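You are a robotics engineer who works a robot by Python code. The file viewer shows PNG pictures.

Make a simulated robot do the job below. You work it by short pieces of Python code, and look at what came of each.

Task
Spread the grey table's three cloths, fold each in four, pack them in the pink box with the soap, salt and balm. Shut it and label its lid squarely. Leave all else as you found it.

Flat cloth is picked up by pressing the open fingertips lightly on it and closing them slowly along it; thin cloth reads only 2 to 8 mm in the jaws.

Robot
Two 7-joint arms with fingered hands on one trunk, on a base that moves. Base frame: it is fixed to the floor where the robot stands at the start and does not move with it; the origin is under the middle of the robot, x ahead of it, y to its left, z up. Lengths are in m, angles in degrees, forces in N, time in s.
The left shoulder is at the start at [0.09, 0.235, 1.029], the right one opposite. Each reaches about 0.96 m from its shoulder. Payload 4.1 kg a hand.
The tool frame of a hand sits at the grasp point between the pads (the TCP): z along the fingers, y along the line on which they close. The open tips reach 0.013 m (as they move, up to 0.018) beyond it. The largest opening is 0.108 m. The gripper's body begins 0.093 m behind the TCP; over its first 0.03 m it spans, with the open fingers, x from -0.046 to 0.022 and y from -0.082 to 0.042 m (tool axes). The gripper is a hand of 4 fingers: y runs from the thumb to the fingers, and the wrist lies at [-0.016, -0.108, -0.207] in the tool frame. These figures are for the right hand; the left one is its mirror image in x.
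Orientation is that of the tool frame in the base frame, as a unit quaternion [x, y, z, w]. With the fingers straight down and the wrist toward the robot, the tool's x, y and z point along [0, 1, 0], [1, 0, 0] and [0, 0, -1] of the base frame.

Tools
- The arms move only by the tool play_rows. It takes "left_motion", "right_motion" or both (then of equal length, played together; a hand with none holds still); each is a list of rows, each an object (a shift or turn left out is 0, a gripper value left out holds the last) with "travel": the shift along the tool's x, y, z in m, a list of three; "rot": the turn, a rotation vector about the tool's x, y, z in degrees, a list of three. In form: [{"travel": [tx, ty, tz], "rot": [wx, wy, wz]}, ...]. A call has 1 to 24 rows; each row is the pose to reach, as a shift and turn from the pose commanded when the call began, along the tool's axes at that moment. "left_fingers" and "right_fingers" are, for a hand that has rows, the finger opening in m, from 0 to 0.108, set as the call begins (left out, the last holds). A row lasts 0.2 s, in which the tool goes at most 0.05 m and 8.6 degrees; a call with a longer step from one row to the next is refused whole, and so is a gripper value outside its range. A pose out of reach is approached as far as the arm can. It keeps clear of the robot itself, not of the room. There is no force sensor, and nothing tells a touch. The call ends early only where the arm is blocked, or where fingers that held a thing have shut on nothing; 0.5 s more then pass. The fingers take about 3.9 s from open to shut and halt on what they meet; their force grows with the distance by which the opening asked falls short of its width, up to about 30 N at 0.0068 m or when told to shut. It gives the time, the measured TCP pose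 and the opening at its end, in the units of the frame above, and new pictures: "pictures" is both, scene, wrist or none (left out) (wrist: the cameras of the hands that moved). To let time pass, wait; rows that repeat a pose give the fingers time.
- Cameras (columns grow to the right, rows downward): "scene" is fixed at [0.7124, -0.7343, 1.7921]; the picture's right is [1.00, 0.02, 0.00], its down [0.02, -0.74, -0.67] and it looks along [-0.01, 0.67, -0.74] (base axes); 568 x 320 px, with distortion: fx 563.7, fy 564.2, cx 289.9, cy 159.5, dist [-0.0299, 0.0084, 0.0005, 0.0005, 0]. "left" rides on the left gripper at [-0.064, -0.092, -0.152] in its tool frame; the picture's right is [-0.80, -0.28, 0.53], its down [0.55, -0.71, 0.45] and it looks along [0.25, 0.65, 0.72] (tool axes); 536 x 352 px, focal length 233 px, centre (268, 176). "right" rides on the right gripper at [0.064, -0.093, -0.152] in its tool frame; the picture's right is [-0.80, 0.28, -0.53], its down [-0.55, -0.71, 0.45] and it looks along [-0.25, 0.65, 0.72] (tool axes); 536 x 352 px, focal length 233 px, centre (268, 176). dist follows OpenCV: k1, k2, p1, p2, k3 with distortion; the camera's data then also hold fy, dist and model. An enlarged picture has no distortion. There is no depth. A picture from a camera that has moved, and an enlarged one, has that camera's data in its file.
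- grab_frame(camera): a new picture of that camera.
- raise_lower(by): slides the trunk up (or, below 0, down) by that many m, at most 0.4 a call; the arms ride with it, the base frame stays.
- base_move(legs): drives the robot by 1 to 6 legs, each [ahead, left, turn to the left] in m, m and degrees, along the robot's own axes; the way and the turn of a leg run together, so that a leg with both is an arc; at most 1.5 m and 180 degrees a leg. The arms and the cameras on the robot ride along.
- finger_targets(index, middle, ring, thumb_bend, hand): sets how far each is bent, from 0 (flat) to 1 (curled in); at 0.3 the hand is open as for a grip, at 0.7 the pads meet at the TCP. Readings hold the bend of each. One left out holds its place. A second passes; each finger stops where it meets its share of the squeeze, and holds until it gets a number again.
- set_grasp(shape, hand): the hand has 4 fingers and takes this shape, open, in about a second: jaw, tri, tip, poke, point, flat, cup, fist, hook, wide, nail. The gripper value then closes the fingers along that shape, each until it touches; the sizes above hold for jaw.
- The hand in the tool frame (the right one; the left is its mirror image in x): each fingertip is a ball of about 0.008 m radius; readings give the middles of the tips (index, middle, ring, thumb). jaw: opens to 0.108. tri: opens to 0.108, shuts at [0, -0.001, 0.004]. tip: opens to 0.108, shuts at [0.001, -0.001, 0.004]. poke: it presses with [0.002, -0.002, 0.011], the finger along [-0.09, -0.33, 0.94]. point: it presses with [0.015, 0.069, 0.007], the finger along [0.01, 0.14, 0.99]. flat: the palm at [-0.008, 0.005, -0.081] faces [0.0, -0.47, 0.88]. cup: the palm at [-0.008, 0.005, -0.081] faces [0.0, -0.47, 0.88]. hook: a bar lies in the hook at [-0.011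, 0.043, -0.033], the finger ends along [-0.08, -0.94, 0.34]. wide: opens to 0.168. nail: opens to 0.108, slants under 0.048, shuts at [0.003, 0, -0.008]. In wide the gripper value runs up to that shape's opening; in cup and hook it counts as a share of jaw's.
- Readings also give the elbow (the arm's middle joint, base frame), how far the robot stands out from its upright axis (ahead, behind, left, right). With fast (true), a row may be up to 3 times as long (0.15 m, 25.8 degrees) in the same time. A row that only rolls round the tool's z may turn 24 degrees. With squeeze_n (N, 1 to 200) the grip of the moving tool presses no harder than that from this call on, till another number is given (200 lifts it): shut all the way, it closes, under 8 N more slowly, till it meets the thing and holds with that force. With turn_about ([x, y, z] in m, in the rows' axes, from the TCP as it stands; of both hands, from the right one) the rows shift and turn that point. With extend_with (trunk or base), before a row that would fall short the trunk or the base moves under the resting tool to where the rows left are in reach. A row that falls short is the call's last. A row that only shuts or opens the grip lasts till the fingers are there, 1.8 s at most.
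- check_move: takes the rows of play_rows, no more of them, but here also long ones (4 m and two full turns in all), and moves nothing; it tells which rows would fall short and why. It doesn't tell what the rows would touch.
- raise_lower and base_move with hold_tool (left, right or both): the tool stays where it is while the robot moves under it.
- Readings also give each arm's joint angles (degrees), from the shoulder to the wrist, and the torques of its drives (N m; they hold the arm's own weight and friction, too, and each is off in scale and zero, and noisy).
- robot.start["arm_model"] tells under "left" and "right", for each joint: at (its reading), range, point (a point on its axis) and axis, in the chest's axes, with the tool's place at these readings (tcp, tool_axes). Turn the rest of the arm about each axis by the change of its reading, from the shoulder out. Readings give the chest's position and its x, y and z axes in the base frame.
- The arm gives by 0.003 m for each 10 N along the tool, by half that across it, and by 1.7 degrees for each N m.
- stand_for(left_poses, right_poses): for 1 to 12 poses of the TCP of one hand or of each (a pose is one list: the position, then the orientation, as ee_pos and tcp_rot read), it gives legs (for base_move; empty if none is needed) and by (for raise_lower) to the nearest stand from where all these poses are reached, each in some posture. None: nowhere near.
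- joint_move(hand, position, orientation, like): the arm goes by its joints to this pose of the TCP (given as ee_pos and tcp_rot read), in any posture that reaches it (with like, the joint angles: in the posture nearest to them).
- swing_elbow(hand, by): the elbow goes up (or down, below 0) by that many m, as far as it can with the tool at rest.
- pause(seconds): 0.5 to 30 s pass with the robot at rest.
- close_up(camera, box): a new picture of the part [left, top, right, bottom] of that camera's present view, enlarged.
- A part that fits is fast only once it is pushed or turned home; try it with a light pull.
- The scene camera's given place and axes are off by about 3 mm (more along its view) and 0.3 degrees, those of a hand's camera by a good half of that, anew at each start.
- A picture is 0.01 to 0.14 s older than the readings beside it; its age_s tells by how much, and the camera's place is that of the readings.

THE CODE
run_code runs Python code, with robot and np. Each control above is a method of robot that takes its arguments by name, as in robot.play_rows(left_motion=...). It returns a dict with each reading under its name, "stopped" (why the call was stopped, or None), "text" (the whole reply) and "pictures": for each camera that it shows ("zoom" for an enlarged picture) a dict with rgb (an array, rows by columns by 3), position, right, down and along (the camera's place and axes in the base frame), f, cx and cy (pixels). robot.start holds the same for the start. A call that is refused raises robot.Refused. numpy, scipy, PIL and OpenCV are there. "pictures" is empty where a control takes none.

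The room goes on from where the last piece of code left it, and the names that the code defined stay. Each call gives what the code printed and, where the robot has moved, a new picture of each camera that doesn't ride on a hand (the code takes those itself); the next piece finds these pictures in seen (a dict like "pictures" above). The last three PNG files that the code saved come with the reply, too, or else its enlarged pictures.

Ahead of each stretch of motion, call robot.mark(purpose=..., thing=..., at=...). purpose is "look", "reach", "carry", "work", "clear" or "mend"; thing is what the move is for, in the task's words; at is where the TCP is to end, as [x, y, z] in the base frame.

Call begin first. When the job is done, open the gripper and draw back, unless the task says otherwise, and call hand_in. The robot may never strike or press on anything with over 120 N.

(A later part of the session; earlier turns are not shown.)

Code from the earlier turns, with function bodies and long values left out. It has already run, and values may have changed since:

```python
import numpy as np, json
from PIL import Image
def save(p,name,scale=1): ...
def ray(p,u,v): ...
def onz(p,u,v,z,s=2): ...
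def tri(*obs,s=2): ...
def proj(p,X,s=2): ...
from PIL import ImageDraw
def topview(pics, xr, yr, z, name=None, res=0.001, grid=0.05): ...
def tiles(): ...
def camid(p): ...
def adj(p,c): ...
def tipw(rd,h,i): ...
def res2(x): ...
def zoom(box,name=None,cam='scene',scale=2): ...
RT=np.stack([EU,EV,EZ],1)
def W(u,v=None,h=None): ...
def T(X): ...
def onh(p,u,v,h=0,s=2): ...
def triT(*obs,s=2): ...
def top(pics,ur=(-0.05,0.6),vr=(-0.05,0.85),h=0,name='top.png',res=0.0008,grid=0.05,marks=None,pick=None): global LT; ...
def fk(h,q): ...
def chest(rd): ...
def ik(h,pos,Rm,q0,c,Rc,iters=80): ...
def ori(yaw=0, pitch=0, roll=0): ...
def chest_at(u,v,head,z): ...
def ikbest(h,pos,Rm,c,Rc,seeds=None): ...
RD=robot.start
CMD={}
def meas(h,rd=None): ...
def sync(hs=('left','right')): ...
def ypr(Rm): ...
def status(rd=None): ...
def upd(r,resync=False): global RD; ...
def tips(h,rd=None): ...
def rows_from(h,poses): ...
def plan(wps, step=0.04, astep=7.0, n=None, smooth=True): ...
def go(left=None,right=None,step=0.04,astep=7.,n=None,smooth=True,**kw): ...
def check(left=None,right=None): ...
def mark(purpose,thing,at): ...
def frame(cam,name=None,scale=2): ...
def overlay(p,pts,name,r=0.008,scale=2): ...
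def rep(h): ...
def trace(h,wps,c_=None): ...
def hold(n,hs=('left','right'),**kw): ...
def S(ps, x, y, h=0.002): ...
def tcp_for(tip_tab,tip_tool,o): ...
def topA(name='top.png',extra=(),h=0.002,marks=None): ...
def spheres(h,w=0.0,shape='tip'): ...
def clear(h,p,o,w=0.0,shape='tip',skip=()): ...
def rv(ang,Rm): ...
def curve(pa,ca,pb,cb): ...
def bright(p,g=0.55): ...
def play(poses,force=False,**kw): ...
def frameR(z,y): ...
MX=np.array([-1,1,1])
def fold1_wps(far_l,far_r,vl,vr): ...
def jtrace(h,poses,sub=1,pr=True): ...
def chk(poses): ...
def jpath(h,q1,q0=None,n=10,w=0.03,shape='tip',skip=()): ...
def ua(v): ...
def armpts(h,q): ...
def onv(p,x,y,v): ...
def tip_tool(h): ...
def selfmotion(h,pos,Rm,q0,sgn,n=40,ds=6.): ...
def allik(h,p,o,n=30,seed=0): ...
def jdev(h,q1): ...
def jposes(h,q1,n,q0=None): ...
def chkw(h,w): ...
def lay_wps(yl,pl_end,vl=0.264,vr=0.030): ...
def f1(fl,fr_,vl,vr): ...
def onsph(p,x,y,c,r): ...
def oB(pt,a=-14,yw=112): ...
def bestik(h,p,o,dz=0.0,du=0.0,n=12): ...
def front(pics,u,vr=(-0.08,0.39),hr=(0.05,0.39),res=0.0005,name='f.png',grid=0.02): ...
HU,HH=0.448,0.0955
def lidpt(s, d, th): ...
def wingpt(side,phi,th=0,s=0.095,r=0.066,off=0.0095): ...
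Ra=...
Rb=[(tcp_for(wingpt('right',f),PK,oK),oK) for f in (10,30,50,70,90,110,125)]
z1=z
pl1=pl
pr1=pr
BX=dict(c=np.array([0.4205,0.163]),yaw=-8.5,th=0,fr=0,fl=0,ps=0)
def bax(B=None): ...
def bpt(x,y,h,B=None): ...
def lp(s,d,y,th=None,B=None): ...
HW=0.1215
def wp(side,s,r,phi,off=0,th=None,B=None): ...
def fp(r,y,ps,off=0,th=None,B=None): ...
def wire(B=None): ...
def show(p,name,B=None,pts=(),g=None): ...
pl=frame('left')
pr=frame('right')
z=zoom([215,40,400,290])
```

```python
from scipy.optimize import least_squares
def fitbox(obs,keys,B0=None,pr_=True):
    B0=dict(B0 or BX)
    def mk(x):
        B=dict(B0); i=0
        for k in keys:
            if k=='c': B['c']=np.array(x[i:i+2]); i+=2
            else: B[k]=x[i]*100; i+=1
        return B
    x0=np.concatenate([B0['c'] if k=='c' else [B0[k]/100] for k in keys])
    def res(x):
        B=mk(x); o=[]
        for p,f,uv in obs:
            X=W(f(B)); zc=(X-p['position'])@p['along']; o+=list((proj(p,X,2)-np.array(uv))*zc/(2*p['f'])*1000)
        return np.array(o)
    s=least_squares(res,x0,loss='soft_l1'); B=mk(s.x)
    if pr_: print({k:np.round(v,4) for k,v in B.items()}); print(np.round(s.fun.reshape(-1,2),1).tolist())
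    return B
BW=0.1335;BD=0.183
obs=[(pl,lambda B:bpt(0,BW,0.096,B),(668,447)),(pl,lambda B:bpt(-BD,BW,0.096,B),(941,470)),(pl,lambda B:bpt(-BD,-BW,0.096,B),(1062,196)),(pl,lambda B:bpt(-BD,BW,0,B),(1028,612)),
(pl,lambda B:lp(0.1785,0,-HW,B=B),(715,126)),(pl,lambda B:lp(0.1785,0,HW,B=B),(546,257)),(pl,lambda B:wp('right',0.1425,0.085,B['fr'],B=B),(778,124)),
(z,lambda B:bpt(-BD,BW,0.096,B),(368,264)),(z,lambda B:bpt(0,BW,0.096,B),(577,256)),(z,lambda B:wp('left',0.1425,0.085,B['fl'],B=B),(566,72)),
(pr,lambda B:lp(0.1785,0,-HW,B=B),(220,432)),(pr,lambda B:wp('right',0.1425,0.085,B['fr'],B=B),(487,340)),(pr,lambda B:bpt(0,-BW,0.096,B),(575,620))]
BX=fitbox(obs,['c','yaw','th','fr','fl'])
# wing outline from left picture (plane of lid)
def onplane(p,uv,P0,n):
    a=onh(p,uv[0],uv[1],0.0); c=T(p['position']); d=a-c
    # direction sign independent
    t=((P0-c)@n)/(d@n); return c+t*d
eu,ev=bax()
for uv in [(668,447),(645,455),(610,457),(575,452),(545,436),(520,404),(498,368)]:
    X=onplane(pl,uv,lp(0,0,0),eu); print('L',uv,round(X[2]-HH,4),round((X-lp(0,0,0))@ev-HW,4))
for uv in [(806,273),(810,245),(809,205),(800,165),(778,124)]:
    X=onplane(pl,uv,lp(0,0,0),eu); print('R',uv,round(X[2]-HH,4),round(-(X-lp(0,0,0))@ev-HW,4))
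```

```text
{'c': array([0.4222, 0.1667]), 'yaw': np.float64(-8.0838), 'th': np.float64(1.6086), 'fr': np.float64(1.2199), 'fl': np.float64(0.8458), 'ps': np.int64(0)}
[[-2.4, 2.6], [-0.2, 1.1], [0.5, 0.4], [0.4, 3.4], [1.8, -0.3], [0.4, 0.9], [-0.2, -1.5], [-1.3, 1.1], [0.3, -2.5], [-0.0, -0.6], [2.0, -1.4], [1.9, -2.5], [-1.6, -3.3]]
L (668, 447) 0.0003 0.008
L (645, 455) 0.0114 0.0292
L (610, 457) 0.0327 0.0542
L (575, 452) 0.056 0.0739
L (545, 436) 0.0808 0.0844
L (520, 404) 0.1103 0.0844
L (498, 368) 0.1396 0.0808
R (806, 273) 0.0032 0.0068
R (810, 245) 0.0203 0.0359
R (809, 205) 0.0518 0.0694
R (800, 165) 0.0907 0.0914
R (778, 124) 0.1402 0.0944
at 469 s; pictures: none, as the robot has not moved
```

```python
PC=np.array([0.001,-0.001,0.004])
def wori(side,ph,beta,B=None):
    eu,ev=bax(B); sg=-1 if side=='right' else 1; f=np.radians(ph); b=np.radians(beta)
    w=-np.sin(f)*eu+sg*np.cos(f)*ev; n=np.cos(f)*eu+sg*np.sin(f)*ev
    return frameR(-w*np.cos(b)-np.array([0,0,1.])*np.sin(b),n)
def wpose(side,phi,th,ph,beta=18,s=0.133,r=0.064,back=0):
    o=wori(side,ph,beta); pc=PC*(MX if side=='left' else 1)+np.array([0,0,back])
    return (tcp_for(wp(side,s,r,phi,th=th),pc,o),o)
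print(MX)
A={'right':[wpose('right',1,1.5,24,back=0.004),wpose('right',1,1.5,20)],
   'left':[wpose('left',1,1.5,24,back=0.05),wpose('left',1,1.5,20)]}
F={h:[wpose(h,f,1.5,ph) for f,ph in [(10,27),(25,37),(45,49),(65,59),(85,65),(104,65)]] for h in A}
Tt={h:[wpose(h,104,t,65,beta=b) for t,b in [(15,19),(30,20),(45,21),(57,22)]] for h in A}
allp={h:A[h]+F[h]+Tt[h] for h in A}
P_=plan(allp,0.03); print(len(P_['left']),chk(P_))
for h in A:
    print(h); jtrace(h,P_[h],2)
    for p,o in allp[h]: print(p.round(3),end=' ')
    print()
```

```text
[-1  1  1]
26 every row is in reach
right
    [ 17.  18.  -1.  92.  21. -30.  78.] 0.000
    [ 17.  21.  -2.  93.  25. -31.  77.] 0.000
    [ 17.  23.  -3.  94.  30. -32.  76.] 0.000
    [ 17.  26.  -3.  94.  34. -33.  74.] 0.000
    [ 18.  28.  -4.  95.  38. -33.  71.] 0.000
    [ 19.  30.  -5.  94.  43. -33.  69.] 0.000
    [ 20.  33.  -7.  93.  51. -32.  65.] 0.000
    [ 17.  26.  -3.  97.  35. -35.  73.] 0.000
    [ 13.  11.   1. 103.   6. -40.  84.] 0.000
    [ 12.   1.  -2. 103. -24. -42. 103.] 0.000
    [ 13.  -2. -10.  98. -48. -49. 125.] 0.000
    [  6.  -2. -14. 101. -51. -49. 128.] 0.000
    [ -1.  -3. -14.  99. -57. -44. 133.] 0.000
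[ 0.388 -0.024  0.23 ] [ 0.39  -0.02   0.229] [ 0.38  -0.018  0.228] [ 0.364 -0.01   0.228] [0.348 0.005 0.228] [0.337 0.026 0.227] [0.334 0.048 0.227] [0.339 0.069 0.227] [0.31  0.073 0.208] [0.285 0.076 0.18 ] [0.267 0.079 0.146] [0.26  0.08  0.116] 
left
    [ 40.  53. -59.  89. -22.   6.  92.] 0.000
    [ 41.  53. -59.  90.  -7.   3.  91.] 0.000
    [ 41.  51. -58.  90.   8.  -1.  88.] 0.000
    [ 41.  48. -55.  90.  21.  -5.  86.] 0.000
    [ 40.  43. -50.  88.  33. -10.  85.] 0.000
    [ 38.  37. -42.  86.  41. -16.  84.] 0.000
    [ 40.  31. -39.  80.  48. -19.  80.] 0.000
    [ 34.  19. -28.  82.  29. -27.  83.] 0.000
    [ 26.   5. -19.  88.  -2. -35.  95.] 0.000
    [ 22.  -3. -21.  88. -32. -40. 116.] 0.000
    [ 24.  -7. -28.  82. -51. -50. 137.] 0.000
    [ 17.  -6. -32.  86. -54. -51. 137.] 0.000
    [ 11.  -6. -32.  85. -59. -47. 141.] 0.000
[0.43  0.401 0.244] [0.444 0.355 0.229] [0.433 0.356 0.228] [0.416 0.353 0.228] [0.395 0.342 0.228] [0.38  0.326 0.227] [0.371 0.305 0.227] [0.369 0.284 0.227] [0.341 0.288 0.208] [0.315 0.292 0.18 ] [0.298 0.294 0.146] [0.29  0.295 0.116]
at 469 s; pictures: scene
```

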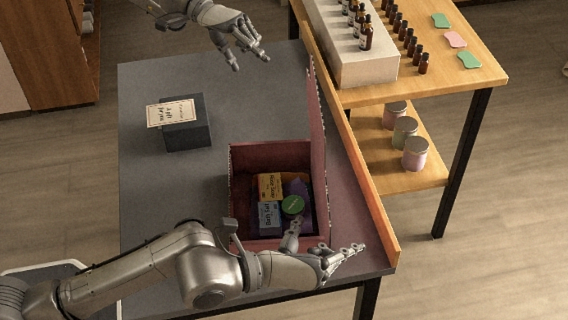

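```python
def boxcloud(B,parts=('wall','panel','wingR','wingL','flap')):
    C={}
    g=lambda a,b,n: np.linspace(a,b,n)
    C['wall']=np.array([bpt(x,y,h,B) for h in g(0.0,0.096,13) for x in g(-BD,0,30) for y in (-BW,-BW+0.011,BW-0.011,BW)]+[bpt(x,y,h,B) for h in g(0.0,0.096,13) for x in (-BD,0) for y in g(-BW,BW,45)])
    C['panel']=np.array([lp(s,0,y,B=B) for s in g(0,0.1785,30) for y in g(-HW,HW,41)])
    rs=lambda s: np.interp(s,[0,0.015,0.033,0.056,0.081,0.1425,0.1725],[0.005,0.03,0.054,0.073,0.085,0.085,0.002])
    for n,sd,k in (('wingR','right','fr'),('wingL','left','fl')): C[n]=np.array([wp(sd,s,r,B[k],B=B) for s in g(0,0.1725,35) for r in g(0,rs(s),15)])
    C['flap']=np.array([fp(r,y,B['ps'],B=B) for r in g(0,0.08,15) for y in g(-0.1175,0.1175,41)])
    return {k:C[k] for k in parts}
def bclear(h,p,o,B,w=0.003,shape='tip',parts=('wall','panel','wingR','wingL','flap'),S_=None):
    Rm=RT.T@o; S_=spheres(h,w,shape) if S_ is None else S_; C=np.array(p,float)+S_[:,:3]@Rm.T; out=[]
    for n,X in boxcloud(B,parts).items():
        d=np.linalg.norm(C[:,None]-X[None],axis=2).min(1)-S_[:,3]-0.0015
        out.append((round(float(d.min()),3),n,int(d.argmin())))
    return sorted(out)
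for th,b in [(1.5,18),(30,25),(45,29),(55,32),(58,33)]:
    p,o=wpose('right',104,th,65,b); print(th,bclear('right',p,o,dict(BX,th=th,fr=104,fl=104),parts=('wall','panel','flap')))
mark('reach','lid, both wings',A['left'][-1][0])
r=go(left=A['left'],right=A['right'],step=[0.035,0.02],lf=0.045,rf=0.045)
status()
pl=frame('left'); pr=frame('right'); z=zoom([215,40,400,290])
show(pl,'l2.png',pts=tips('left')[[0,3]]); show(pr,'r2.png',pts=tips('right')[[0,3]]); show(z,'z2.png')
```

```text
1.5 [(0.048, 'panel', 0), (0.064, 'flap', 0), (0.104, 'wall', 18)]
30 [(0.049, 'panel', 0), (0.061, 'flap', 1), (0.064, 'wall', 18)]
45 [(0.034, 'wall', 18), (0.046, 'panel', 1), (0.055, 'flap', 2)]
55 [(0.015, 'wall', 0), (0.036, 'flap', 14), (0.044, 'panel', 1)]
58 [(0.008, 'wall', 0), (0.03, 'flap', 14), (0.043, 'panel', 2)]
t 472.2 stopped None
  left T [0.4433 0.3559 0.2286] ypr [ 12.   -0.  -71.8] err [-0.0006  0.0007 -0.0001] w 0.0447 tip q [48.1, 35.9, -60.3, 71.6, 12.5, -1.9, 128.2]
  right T [ 0.3907 -0.0206  0.2277] ypr [-28.    0.   72.1] err [ 0.0002 -0.0001 -0.001 ] w 0.0463 tip q [20.2, 39.6, -14.0, 92.6, 53.8, -26.2, 68.8]
at 472 s; pictures: scene, l2.png, r2.png, z2.png
```

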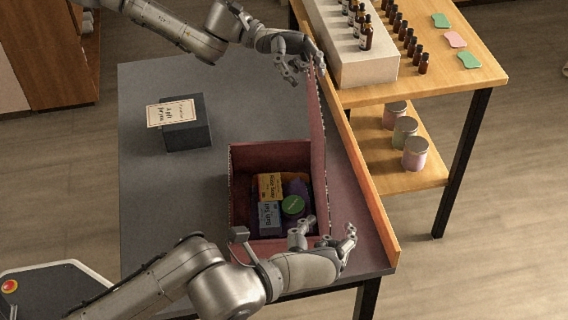

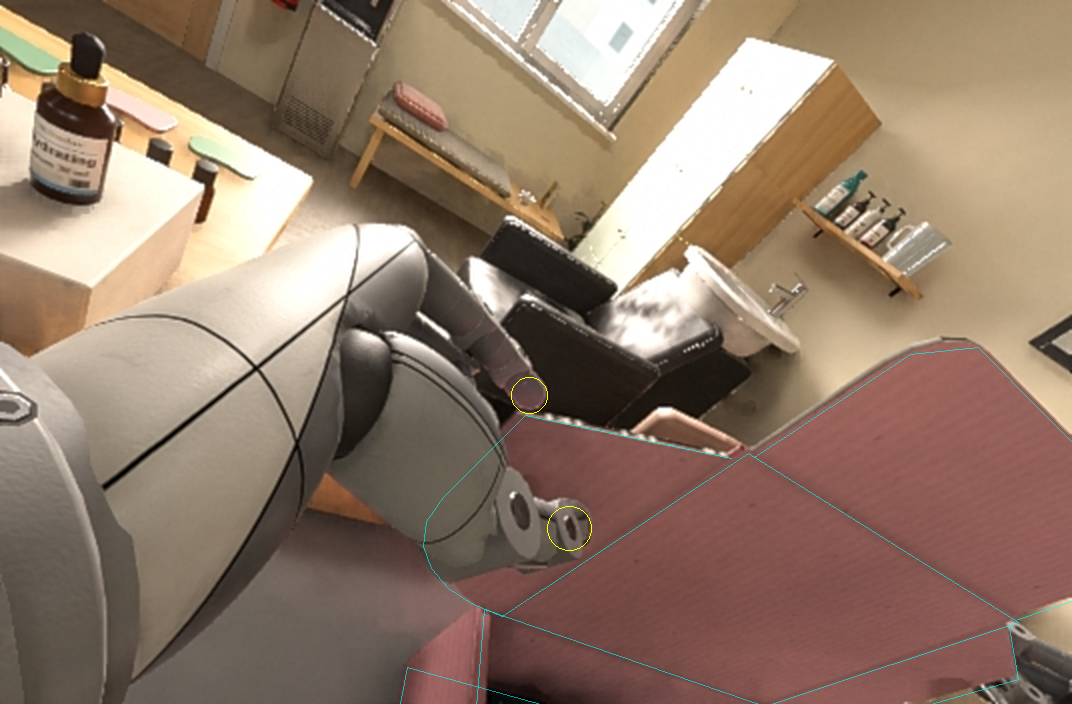

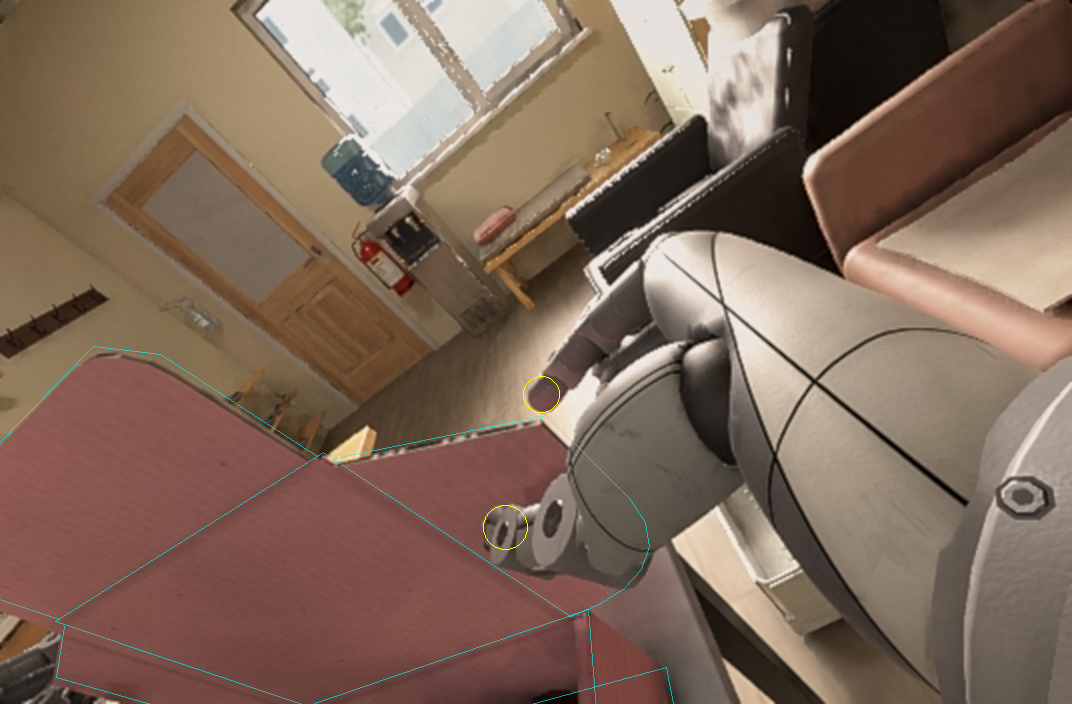

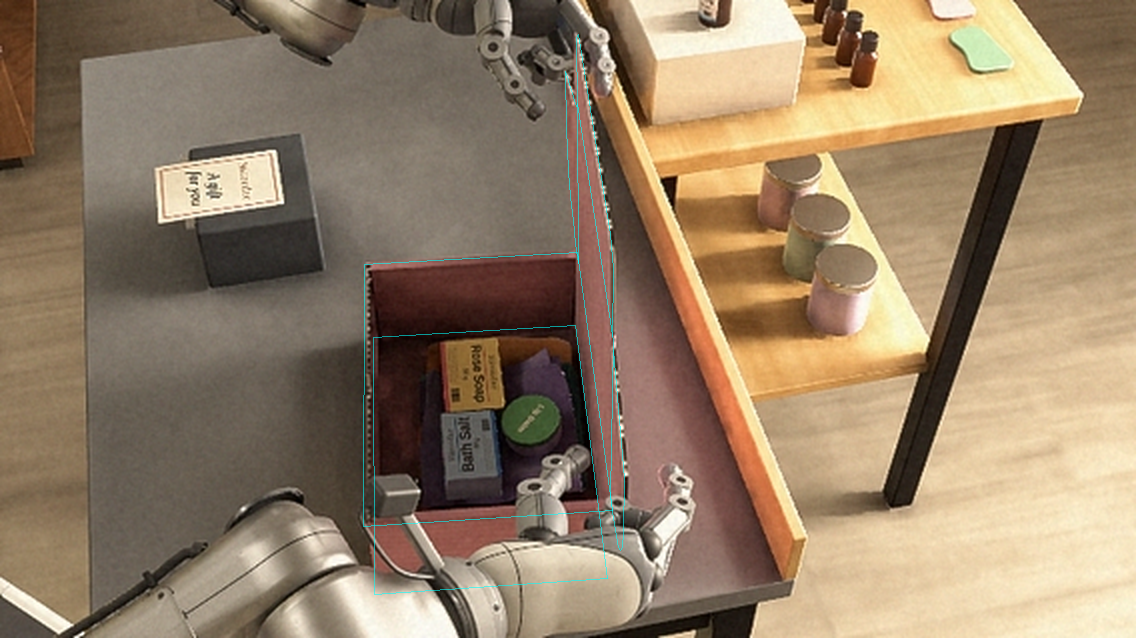

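```python
P_=plan(F,0.012,6.); print(len(P_['left']),chk(P_))
mark('work','lid, both wings',F['left'][-1][0])
r=hold(1,lf=0,rf=0,squeeze_n=14); status()
print(tips('left')[[0,3]],tips('right')[[0,3]])
r=go(left=F['left'][:3],right=F['right'][:3],step=0.01,astep=5.)
status()
B1=dict(BX,fr=45,fl=45)
pl=frame('left'); pr=frame('right'); z=zoom([215,40,400,290])
show(pl,'l2.png',B1,pts=tips('left')[[0,3]]); show(pr,'r2.png',B1,pts=tips('right')[[0,3]]); show(z,'z2.png',B1)
```

```text
11 every row is in reach
t 475.5 stopped None
  left T [0.4437 0.3553 0.2283] ypr [ 11.9  -0.  -71.7] err [-0.0001  0.0001 -0.0004] w 0.0 tip q [48.3, 36.0, -60.5, 71.6, 12.6, -1.8, 128.3]
  right T [ 0.3906 -0.0203  0.2282] ypr [-28.   -0.2  72. ] err [ 0.0001  0.0001 -0.0005] w 0.0 tip q [20.2, 39.7, -14.0, 92.8, 53.8, -26.4, 68.9]
[[0.4472 0.3513 0.2289]
 [0.4342 0.3499 0.228 ]] [[ 0.3953 -0.0178  0.2286]
 [ 0.3828 -0.0116  0.2281]]
t 477.3 stopped None
  left T [0.3959 0.3449 0.227 ] ypr [ 41.2   0.5 -71.7] err [ 0.0004  0.0025 -0.0006] w 0.0 tip q [28.7, 17.5, -37.9, 88.4, -24.6, -40.7, 136.2]
  right T [0.3473 0.0037 0.2263] ypr [-57.2  -0.1  71.9] err [-0.0002 -0.0017 -0.0013] w 0.0 tip q [11.7, 5.9, -0.5, 104.6, -10.1, -41.4, 94.7]
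at 477 s; pictures: scene, l2.png, r2.png, z2.png
```

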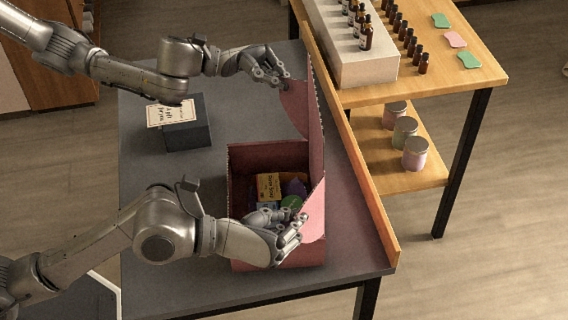

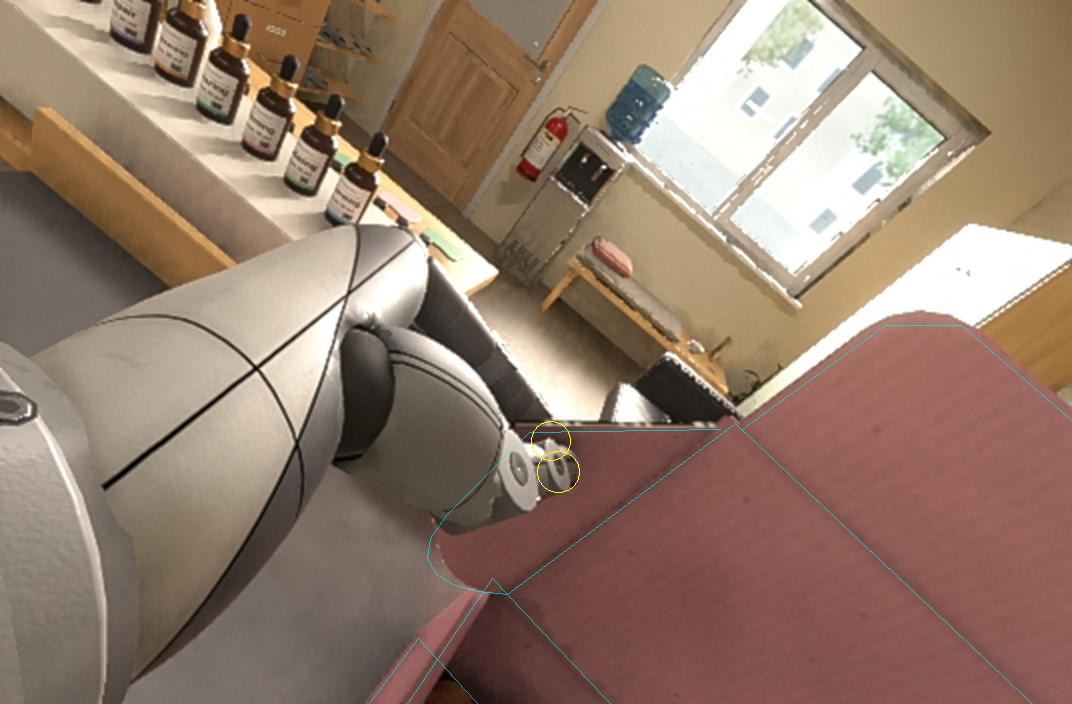

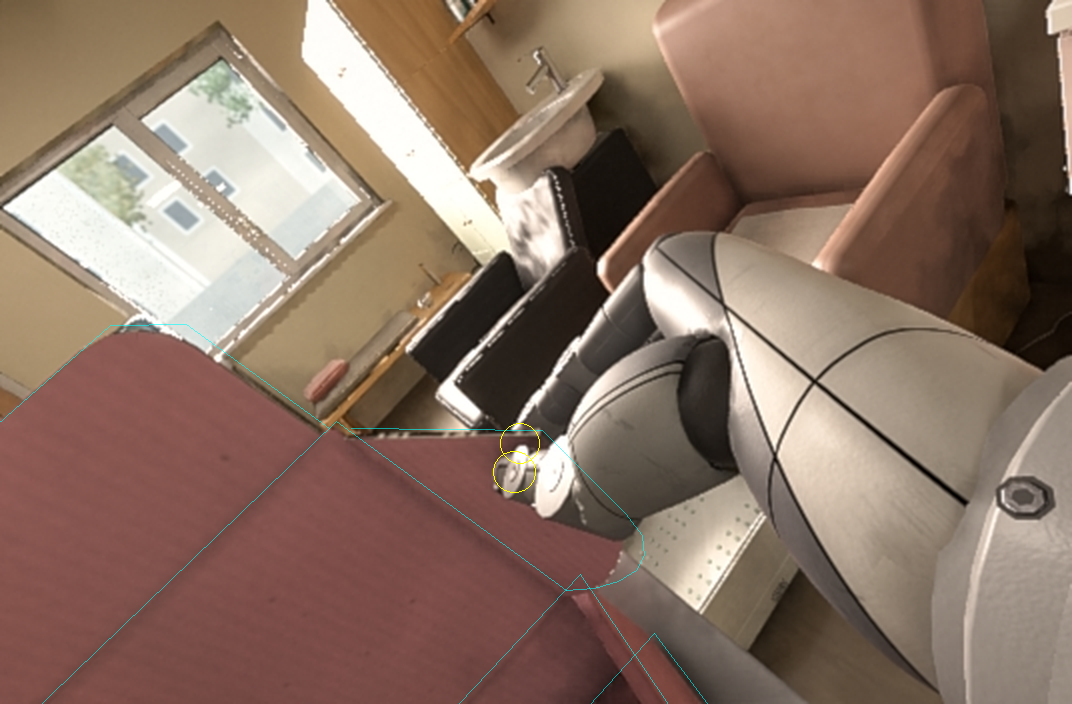

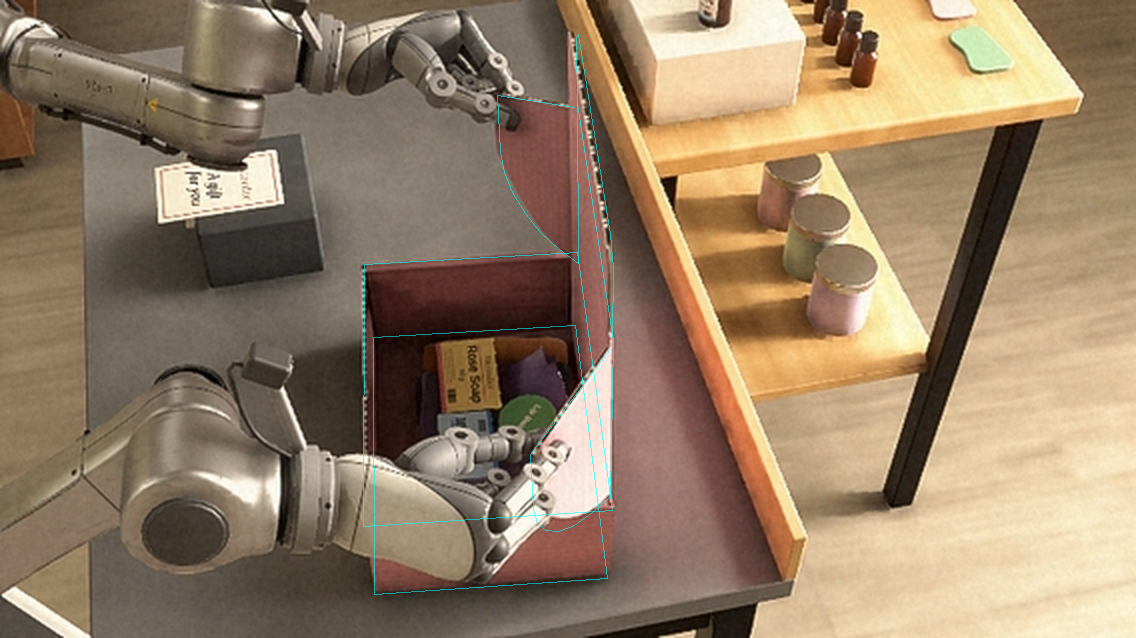

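```python
r=go(left=F['left'][3:],right=F['right'][3:],step=0.012,astep=5.)
status()
print(tips('left')[[0,3]],tips('right')[[0,3]])
B1=dict(BX,fr=104,fl=104)
pl=frame('left'); pr=frame('right'); z=zoom([215,40,400,290])
show(pl,'l2.png',B1,pts=tips('left')[[0,3]],g=0.7); show(pr,'r2.png',B1,pts=tips('right')[[0,3]],g=0.7); show(z,'z2.png',B1)
```

```text
t 479.0 stopped None
  left T [0.3692 0.2908 0.2282] ypr [ 58.2   0.3 -71.9] err [-0.0001  0.0069  0.0011] w 0.0 tip q [27.2, 1.6, -37.9, 83.6, -46.6, -58.8, 144.9]
  right T [0.337  0.0645 0.2277] ypr [-74.2   0.1  71.7] err [-0.0017 -0.0043  0.0006] w 0.0 tip q [12.3, -5.4, -7.4, 98.8, -49.4, -48.2, 122.4]
[[0.3768 0.2952 0.2276]
 [0.3665 0.2803 0.2278]] [[0.3433 0.0593 0.2269]
 [0.3374 0.0762 0.2271]]
at 479 s; pictures: scene, l2.png, r2.png, z2.png
```

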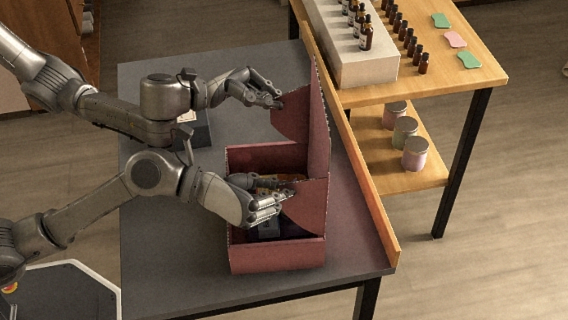

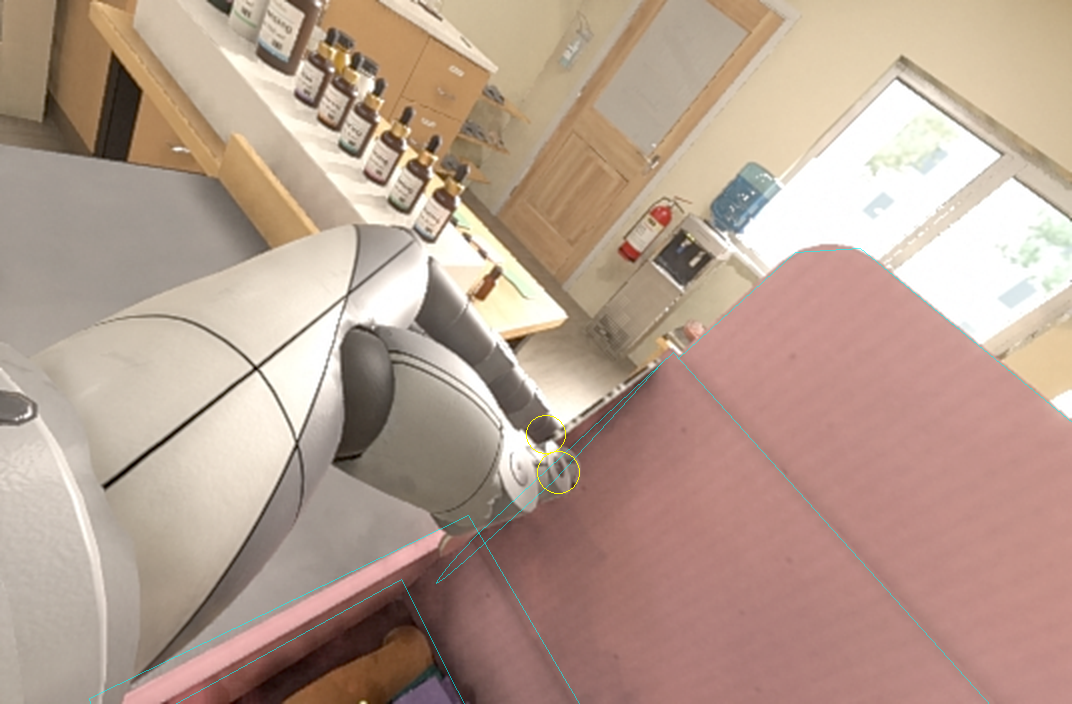

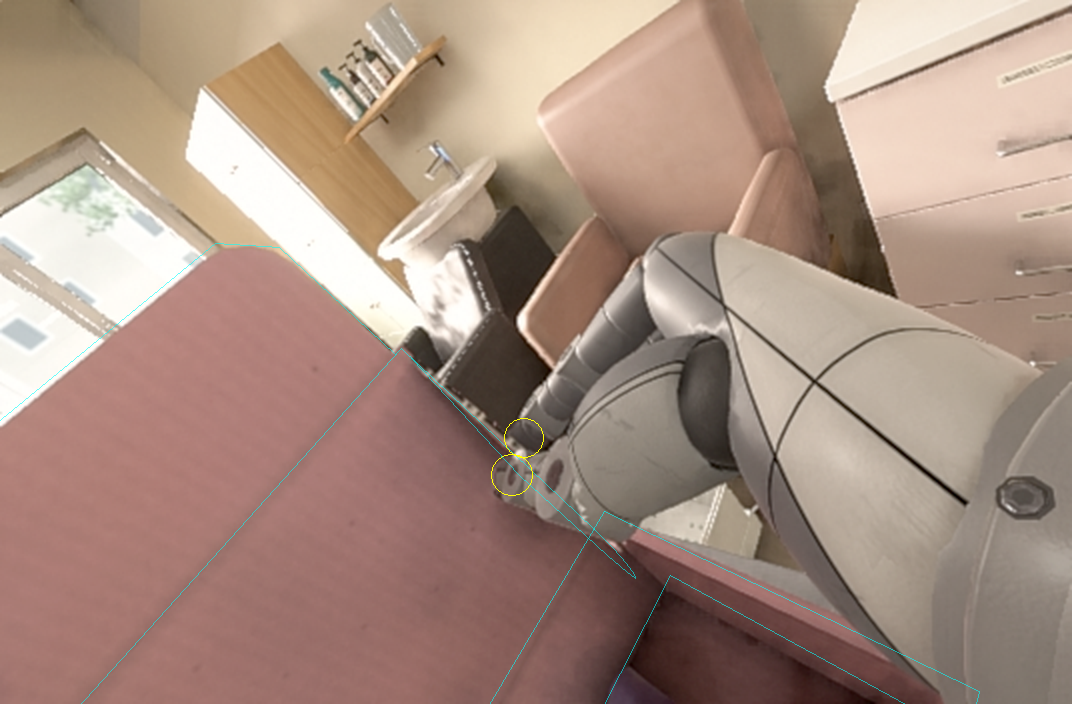

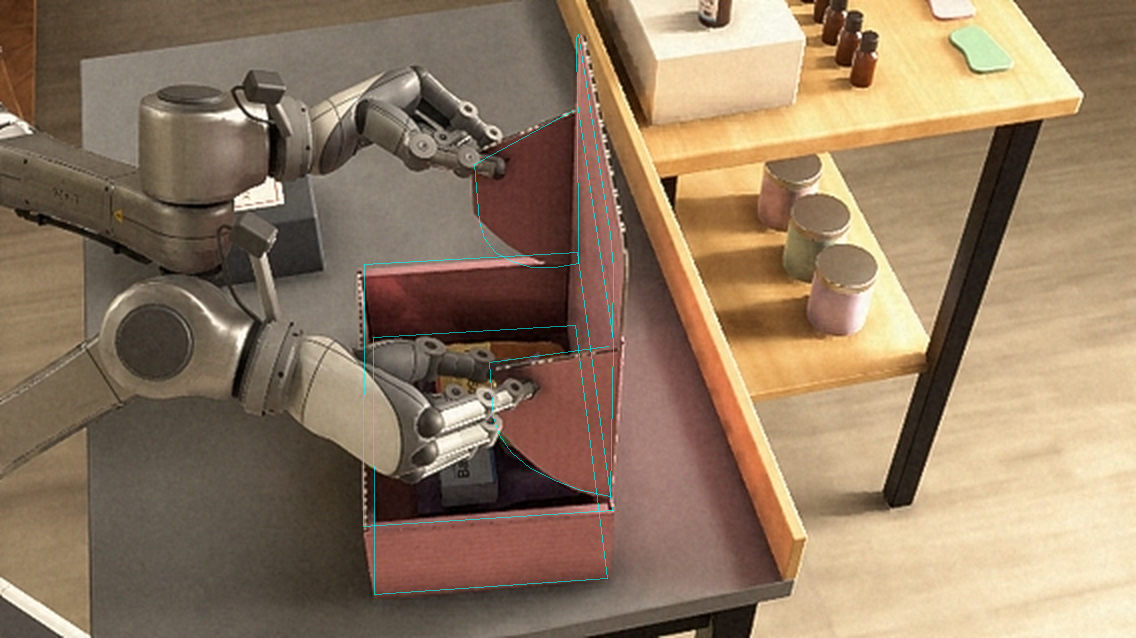

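```python
za=zoom([262,60,372,175],'za.png'); zb=zoom([262,165,372,280],'zb.png')
zl=zoom([190,150,380,330],None,cam='left'); save(bright(zl,0.7),'zl.png',2)
```

```text
at 479 s; pictures: za.png, zb.png, zl.png
```

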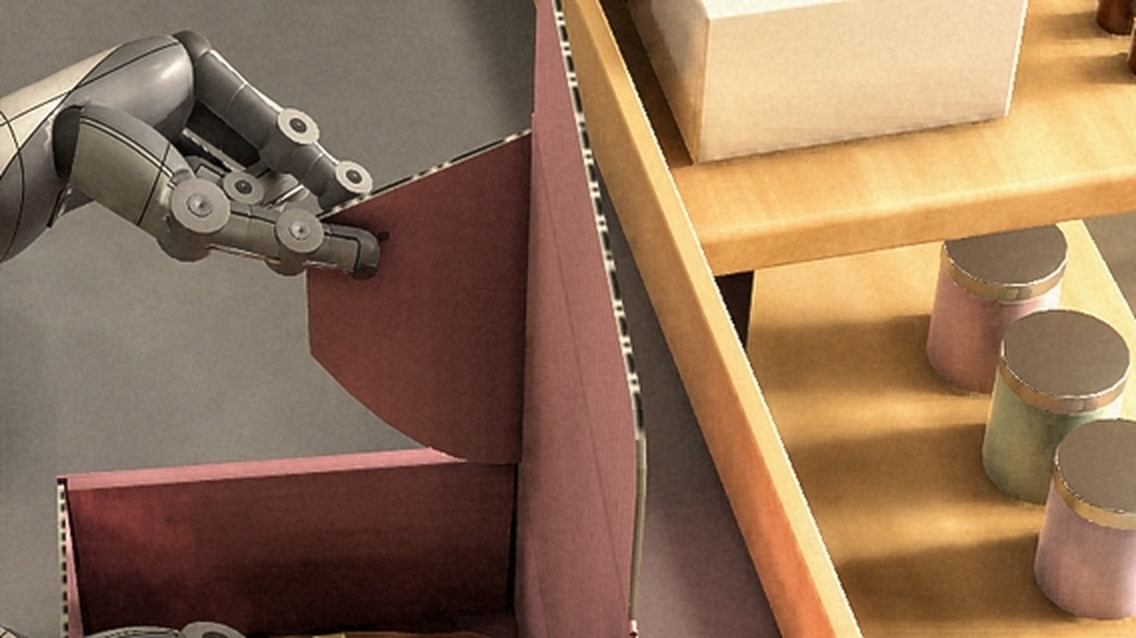

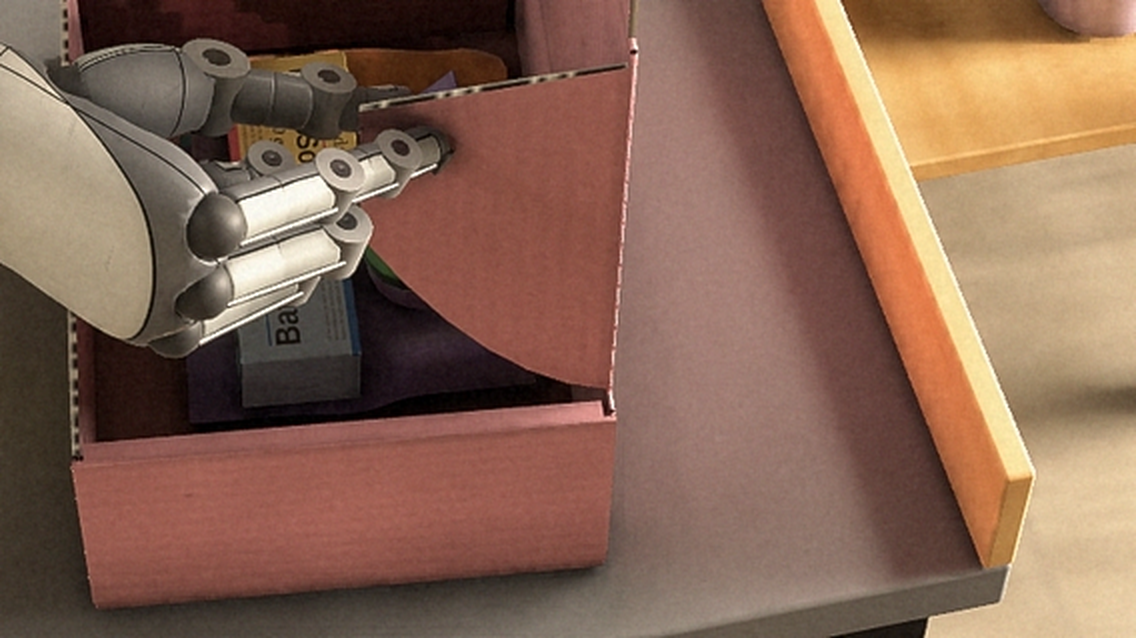

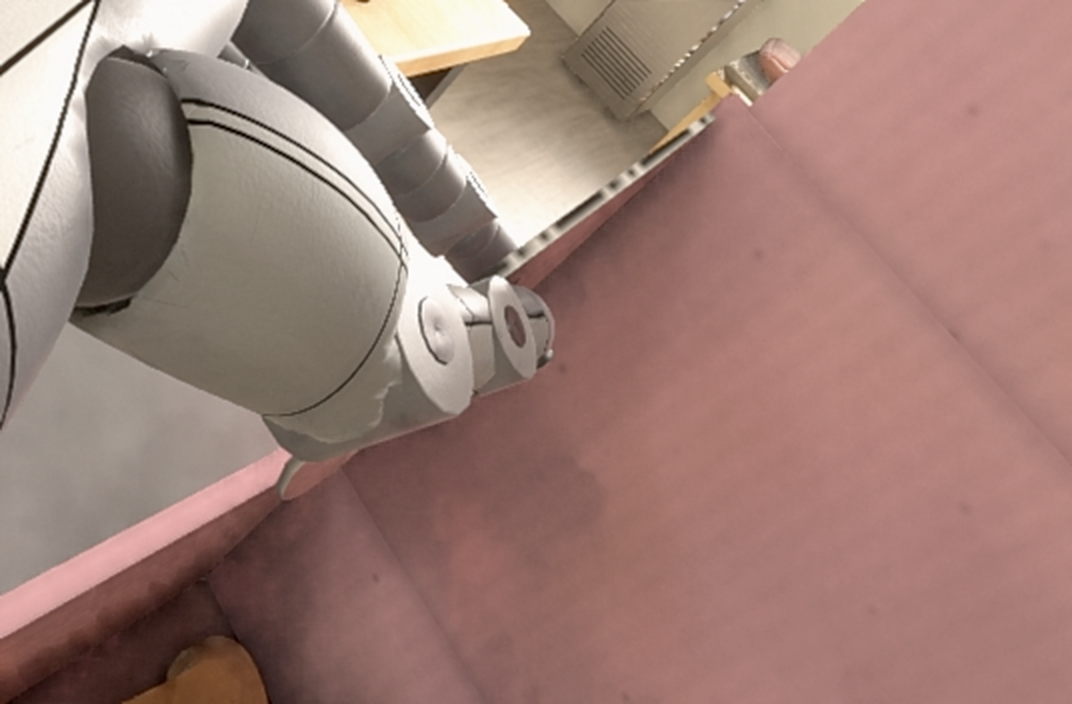

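```python
obs=[(za,lambda B:bpt(-BD,BW,0.096,B),(57,478)),(zb,lambda B:bpt(-BD,-BW,0.096,B),(72,463)),(zb,lambda B:bpt(-BD,-BW,0,B),(95,609)),(zb,lambda B:bpt(0,-BW,0,B),(607,565)),(zb,lambda B:bpt(0,-BW,0.096,B),(616,418)),
(zb,lambda B:lp(0.1785,0,-HW,B=B),(634,42)),(za,lambda B:lp(0.1785,0,HW,B=B),(535,115)),(zb,lambda B:wp('right',0.1425,0.085,B['fr'],B=B),(360,108)),(za,lambda B:wp('left',0.081,0.085,B['fl'],B=B),(311,352)),
(zl,lambda B:lp(0.1785,0,HW,B=B),(735,92)),(zl,lambda B:wp('left',0.081,0.085,B['fl'],B=B),(284,492)),(zl,lambda B:lp(0,0,HW,B=B),(340,468)),(pr,lambda B:lp(0.1785,0,-HW,B=B),(403,350))]
B2=fitbox(obs,['c','yaw','th','fr','fl'],dict(BX,fr=100,fl=100))
eu,ev=bax(B2)
for h in ('left','right'):
    t=tips(h); m=(t[0]+t[3])/2-lp(0,0,0,B=B2); print(h,'d',-m@eu,'y',m@ev,'s',m[2], 'phi',np.degrees(np.arctan2(-m@eu,abs(m@ev)-HW)))
print(RD['text'][:1500])
```

```text
{'c': array([0.4181, 0.1665]), 'yaw': np.float64(-6.3907), 'th': np.float64(-0.6298), 'fr': np.float64(99.85), 'fl': np.float64(98.1804), 'ps': np.int64(0)}
[[-0.1, -0.2], [1.4, -0.2], [1.7, 0.4], [-1.9, -0.7], [-1.4, -1.4], [0.3, 1.6], [-0.7, -0.2], [-1.1, -0.1], [-2.0, 0.2], [0.9, 2.9], [5.2, -0.8], [0.4, -0.5], [-2.6, -1.7]]
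left d 0.059641304166588194 y 0.11531991377978325 s 0.13220905056291013 phi 95.91592742627392
right d 0.06626685269106279 y -0.10678723068474955 s 0.13151253836889112 phi 102.51793301245614
t: 479.0
left_ee_pos: [0.6638, 0.115, 1.0282]
left_tcp_rot: [0.13, 0.799, -0.091, 0.58]
left_gripper_width: 0.0
left_shape: tip
left_bend: [0.66, 1.0, 1.0, 0.68]
left_fingertips: [[-0.0007, 0.0078, 0.0042], [0.0088, -0.0026, -0.064], [0.0268, -0.0035, -0.0716], [-0.0007, -0.0104, 0.0032]]
left_joint angles: [27.2, 1.6, -37.9, 83.6, -46.6, -58.8, 144.9]
left_joint torques: [26.99, -9.71, -1.52, 7.31, -0.78, 4.35, -0.28]
left_elbow: [0.149, 0.215, 0.981]
right_ee_pos: [0.6855, -0.1126, 1.0277]
right_tcp_rot: [0.784, 0.206, 0.567, -0.148]
right_gripper_width: 0.0
right_shape: tip
right_bend: [0.66, 1.0, 1.0, 0.69]
right_fingertips: [[0.0007, 0.0067, 0.0047], [-0.0096, -0.0023, -0.0642], [-0.027, -0.0044, -0.0708], [0.0006, -0.0112, 0.0036]]
right_joint angles: [12.3, -5.4, -7.4, 98.8, -49.4, -48.2, 122.4]
right_joint torques: [16.66, -8.13, -8.62, 6.66, -0.04, 2.29, -0.46]
right_elbow: [0.16, -0.203, 0.946]
left joints allow a turn about the tool's z of: [270.0, -30.0]
right joints allow a turn about the tool's z of: [0.0, -260.0]
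trunk travel left (down, up): [-0.819, 0.121]
robot x, y, heading: [-0.0623, -0.0594, 13.9]
stands out: [0.77, 0.29, 0.31, 0.31]
chest position: [-0.0572, -0.0558, 1.3123]
chest axes: [[0.9715, 0.2372, -0.0029], [-0.2372, 0.9715, 0.0], [0.0028, 0.0007, 1.0]]
at 479 s; pictures: none, as the robot has not moved
```

```python
BX=B2
eu,ev=bax()
G0={}
for h in ('left','right'):
    pc=PC*(MX if h=='left' else 1); m=T(CMD[h][0]+CMD[h][1]@pc)-lp(0,0,0,th=0); G0[h]=(m[2],-m@eu,m@ev); print(h,np.round(G0[h],4))
def tpose(h,th,beta,dy=0.0,ph=65,back=0):
    s,d,y=G0[h]; y=y-np.sign(y)*dy; o=wori(h,ph+(1.5 if h=='right' else -1.5),beta); pc=PC*(MX if h=='left' else 1)+np.array([0,0,back])
    return (tcp_for(lp(s-0.002,d,y,th=th),pc,o),o)
DY={'left':0.003,'right':0.0}
Tt={h:[tpose(h,t,b,DY[h]) for t,b in [(10,20),(20,22.5),(30,25),(40,28),(48,30),(55,32)]] for h in ('left','right')}
P_=plan(Tt,0.014,5.); print(len(P_['left']),chk(P_))
for h in Tt: jtrace(h,P_[h],3)
print(robot.start['arm_model']['left'])
```

```text
left [0.1313 0.0584 0.1085]
right [ 0.1313  0.0646 -0.1034]
10 every row is in reach
    [ 23.  -5. -32.  83. -50. -53. 138.] 0.000
    [ 18.  -5. -34.  87. -50. -56. 134.] 0.000
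    [ 15.  -4. -36.  88. -49. -59. 132.] 0.000
    [ 14.  -4. -37.  86. -49. -59. 131.] 0.000
    [ 11.  -2. -11.  99. -48. -50. 125.] 0.000
    [  7.  -0. -15. 102. -48. -54. 125.] 0.000
    [  3.   0. -17. 103. -48. -56. 124.] 0.000
    [  2.   0. -18. 100. -48. -56. 124.] 0.000
{'at': [69.19, 58.43, -45.64, 129.05, 61.12, -99.41, 75.96], 'range': [[-66.0, 170.0], [-23.0, 147.0], [-147.0, 147.0], [2.0, 144.0], [-164.0, 164.0], [-115.0, 115.0], [-172.0, 172.0]], 'point': [[0.0657, 0.1658, 0.0006], [0.0859, 0.2353, 0.014], [0.1667, 0.3167, 0.0074], [0.3768, 0.4859, 0.0017], [0.4173, 0.3892, 0.0356], [0.488, 0.1902, 0.136], [0.5214, 0.1902, 0.0923]], 'axis': [[0.0013, -0.9554, -0.2953], [0.3514, -0.2761, 0.8946], [-0.7031, -0.7088, 0.0575], [0.1809, -0.2565, -0.9495], [-0.091, 0.9569, -0.2758], [-0.7701, -0.2433, -0.5897], [-0.608, 0.0001, 0.794]], 'slides': [False, False, False, False, False, False, False], 'tcp': [0.5978, 0.174, -0.0701], 'tool_axes': [[-0.0005, 1.0, -0.0005], [1.0, 0.0005, 0.0077], [0.0077, -0.0005, -1.0]]}
at 479 s; pictures: scene
```

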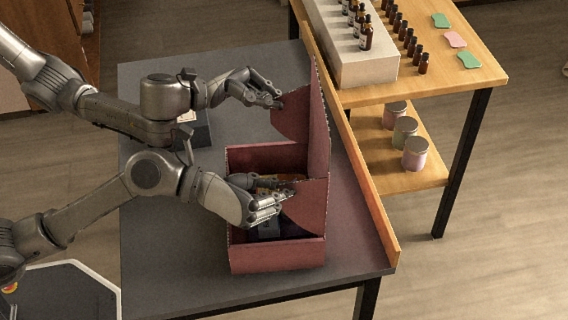

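```python
mark('work','lid',Tt['left'][-1][0])
r=go(left=Tt['left'][:4],right=Tt['right'][:4],step=0.014,astep=5.)
status()
B1=dict(BX,th=40)
pl=frame('left'); pr=frame('right'); z=zoom([200,70,385,280])
show(pl,'l2.png',B1,pts=tips('left')[[0,3]],g=0.6); show(pr,'r2.png',B1,pts=tips('right')[[0,3]],g=0.6); show(z,'z2.png',B1)
```

```text
t 481.1 stopped None
  left T [0.2996 0.2919 0.1604] ypr [ 58.3   0.6 -62.2] err [-0.0004  0.0033  0.0024] w 0.0003 tip q [18.5, 1.6, -42.5, 89.4, -46.5, -65.1, 138.3]
  right T [0.27   0.0734 0.155 ] ypr [-73.8   0.3  62.4] err [-0.0012 -0.003   0.001 ] w 0.0 tip q [6.2, 12.8, -28.4, 103.8, -44.8, -65.7, 136.6]
at 481 s; pictures: scene, l2.png, r2.png, z2.png
```

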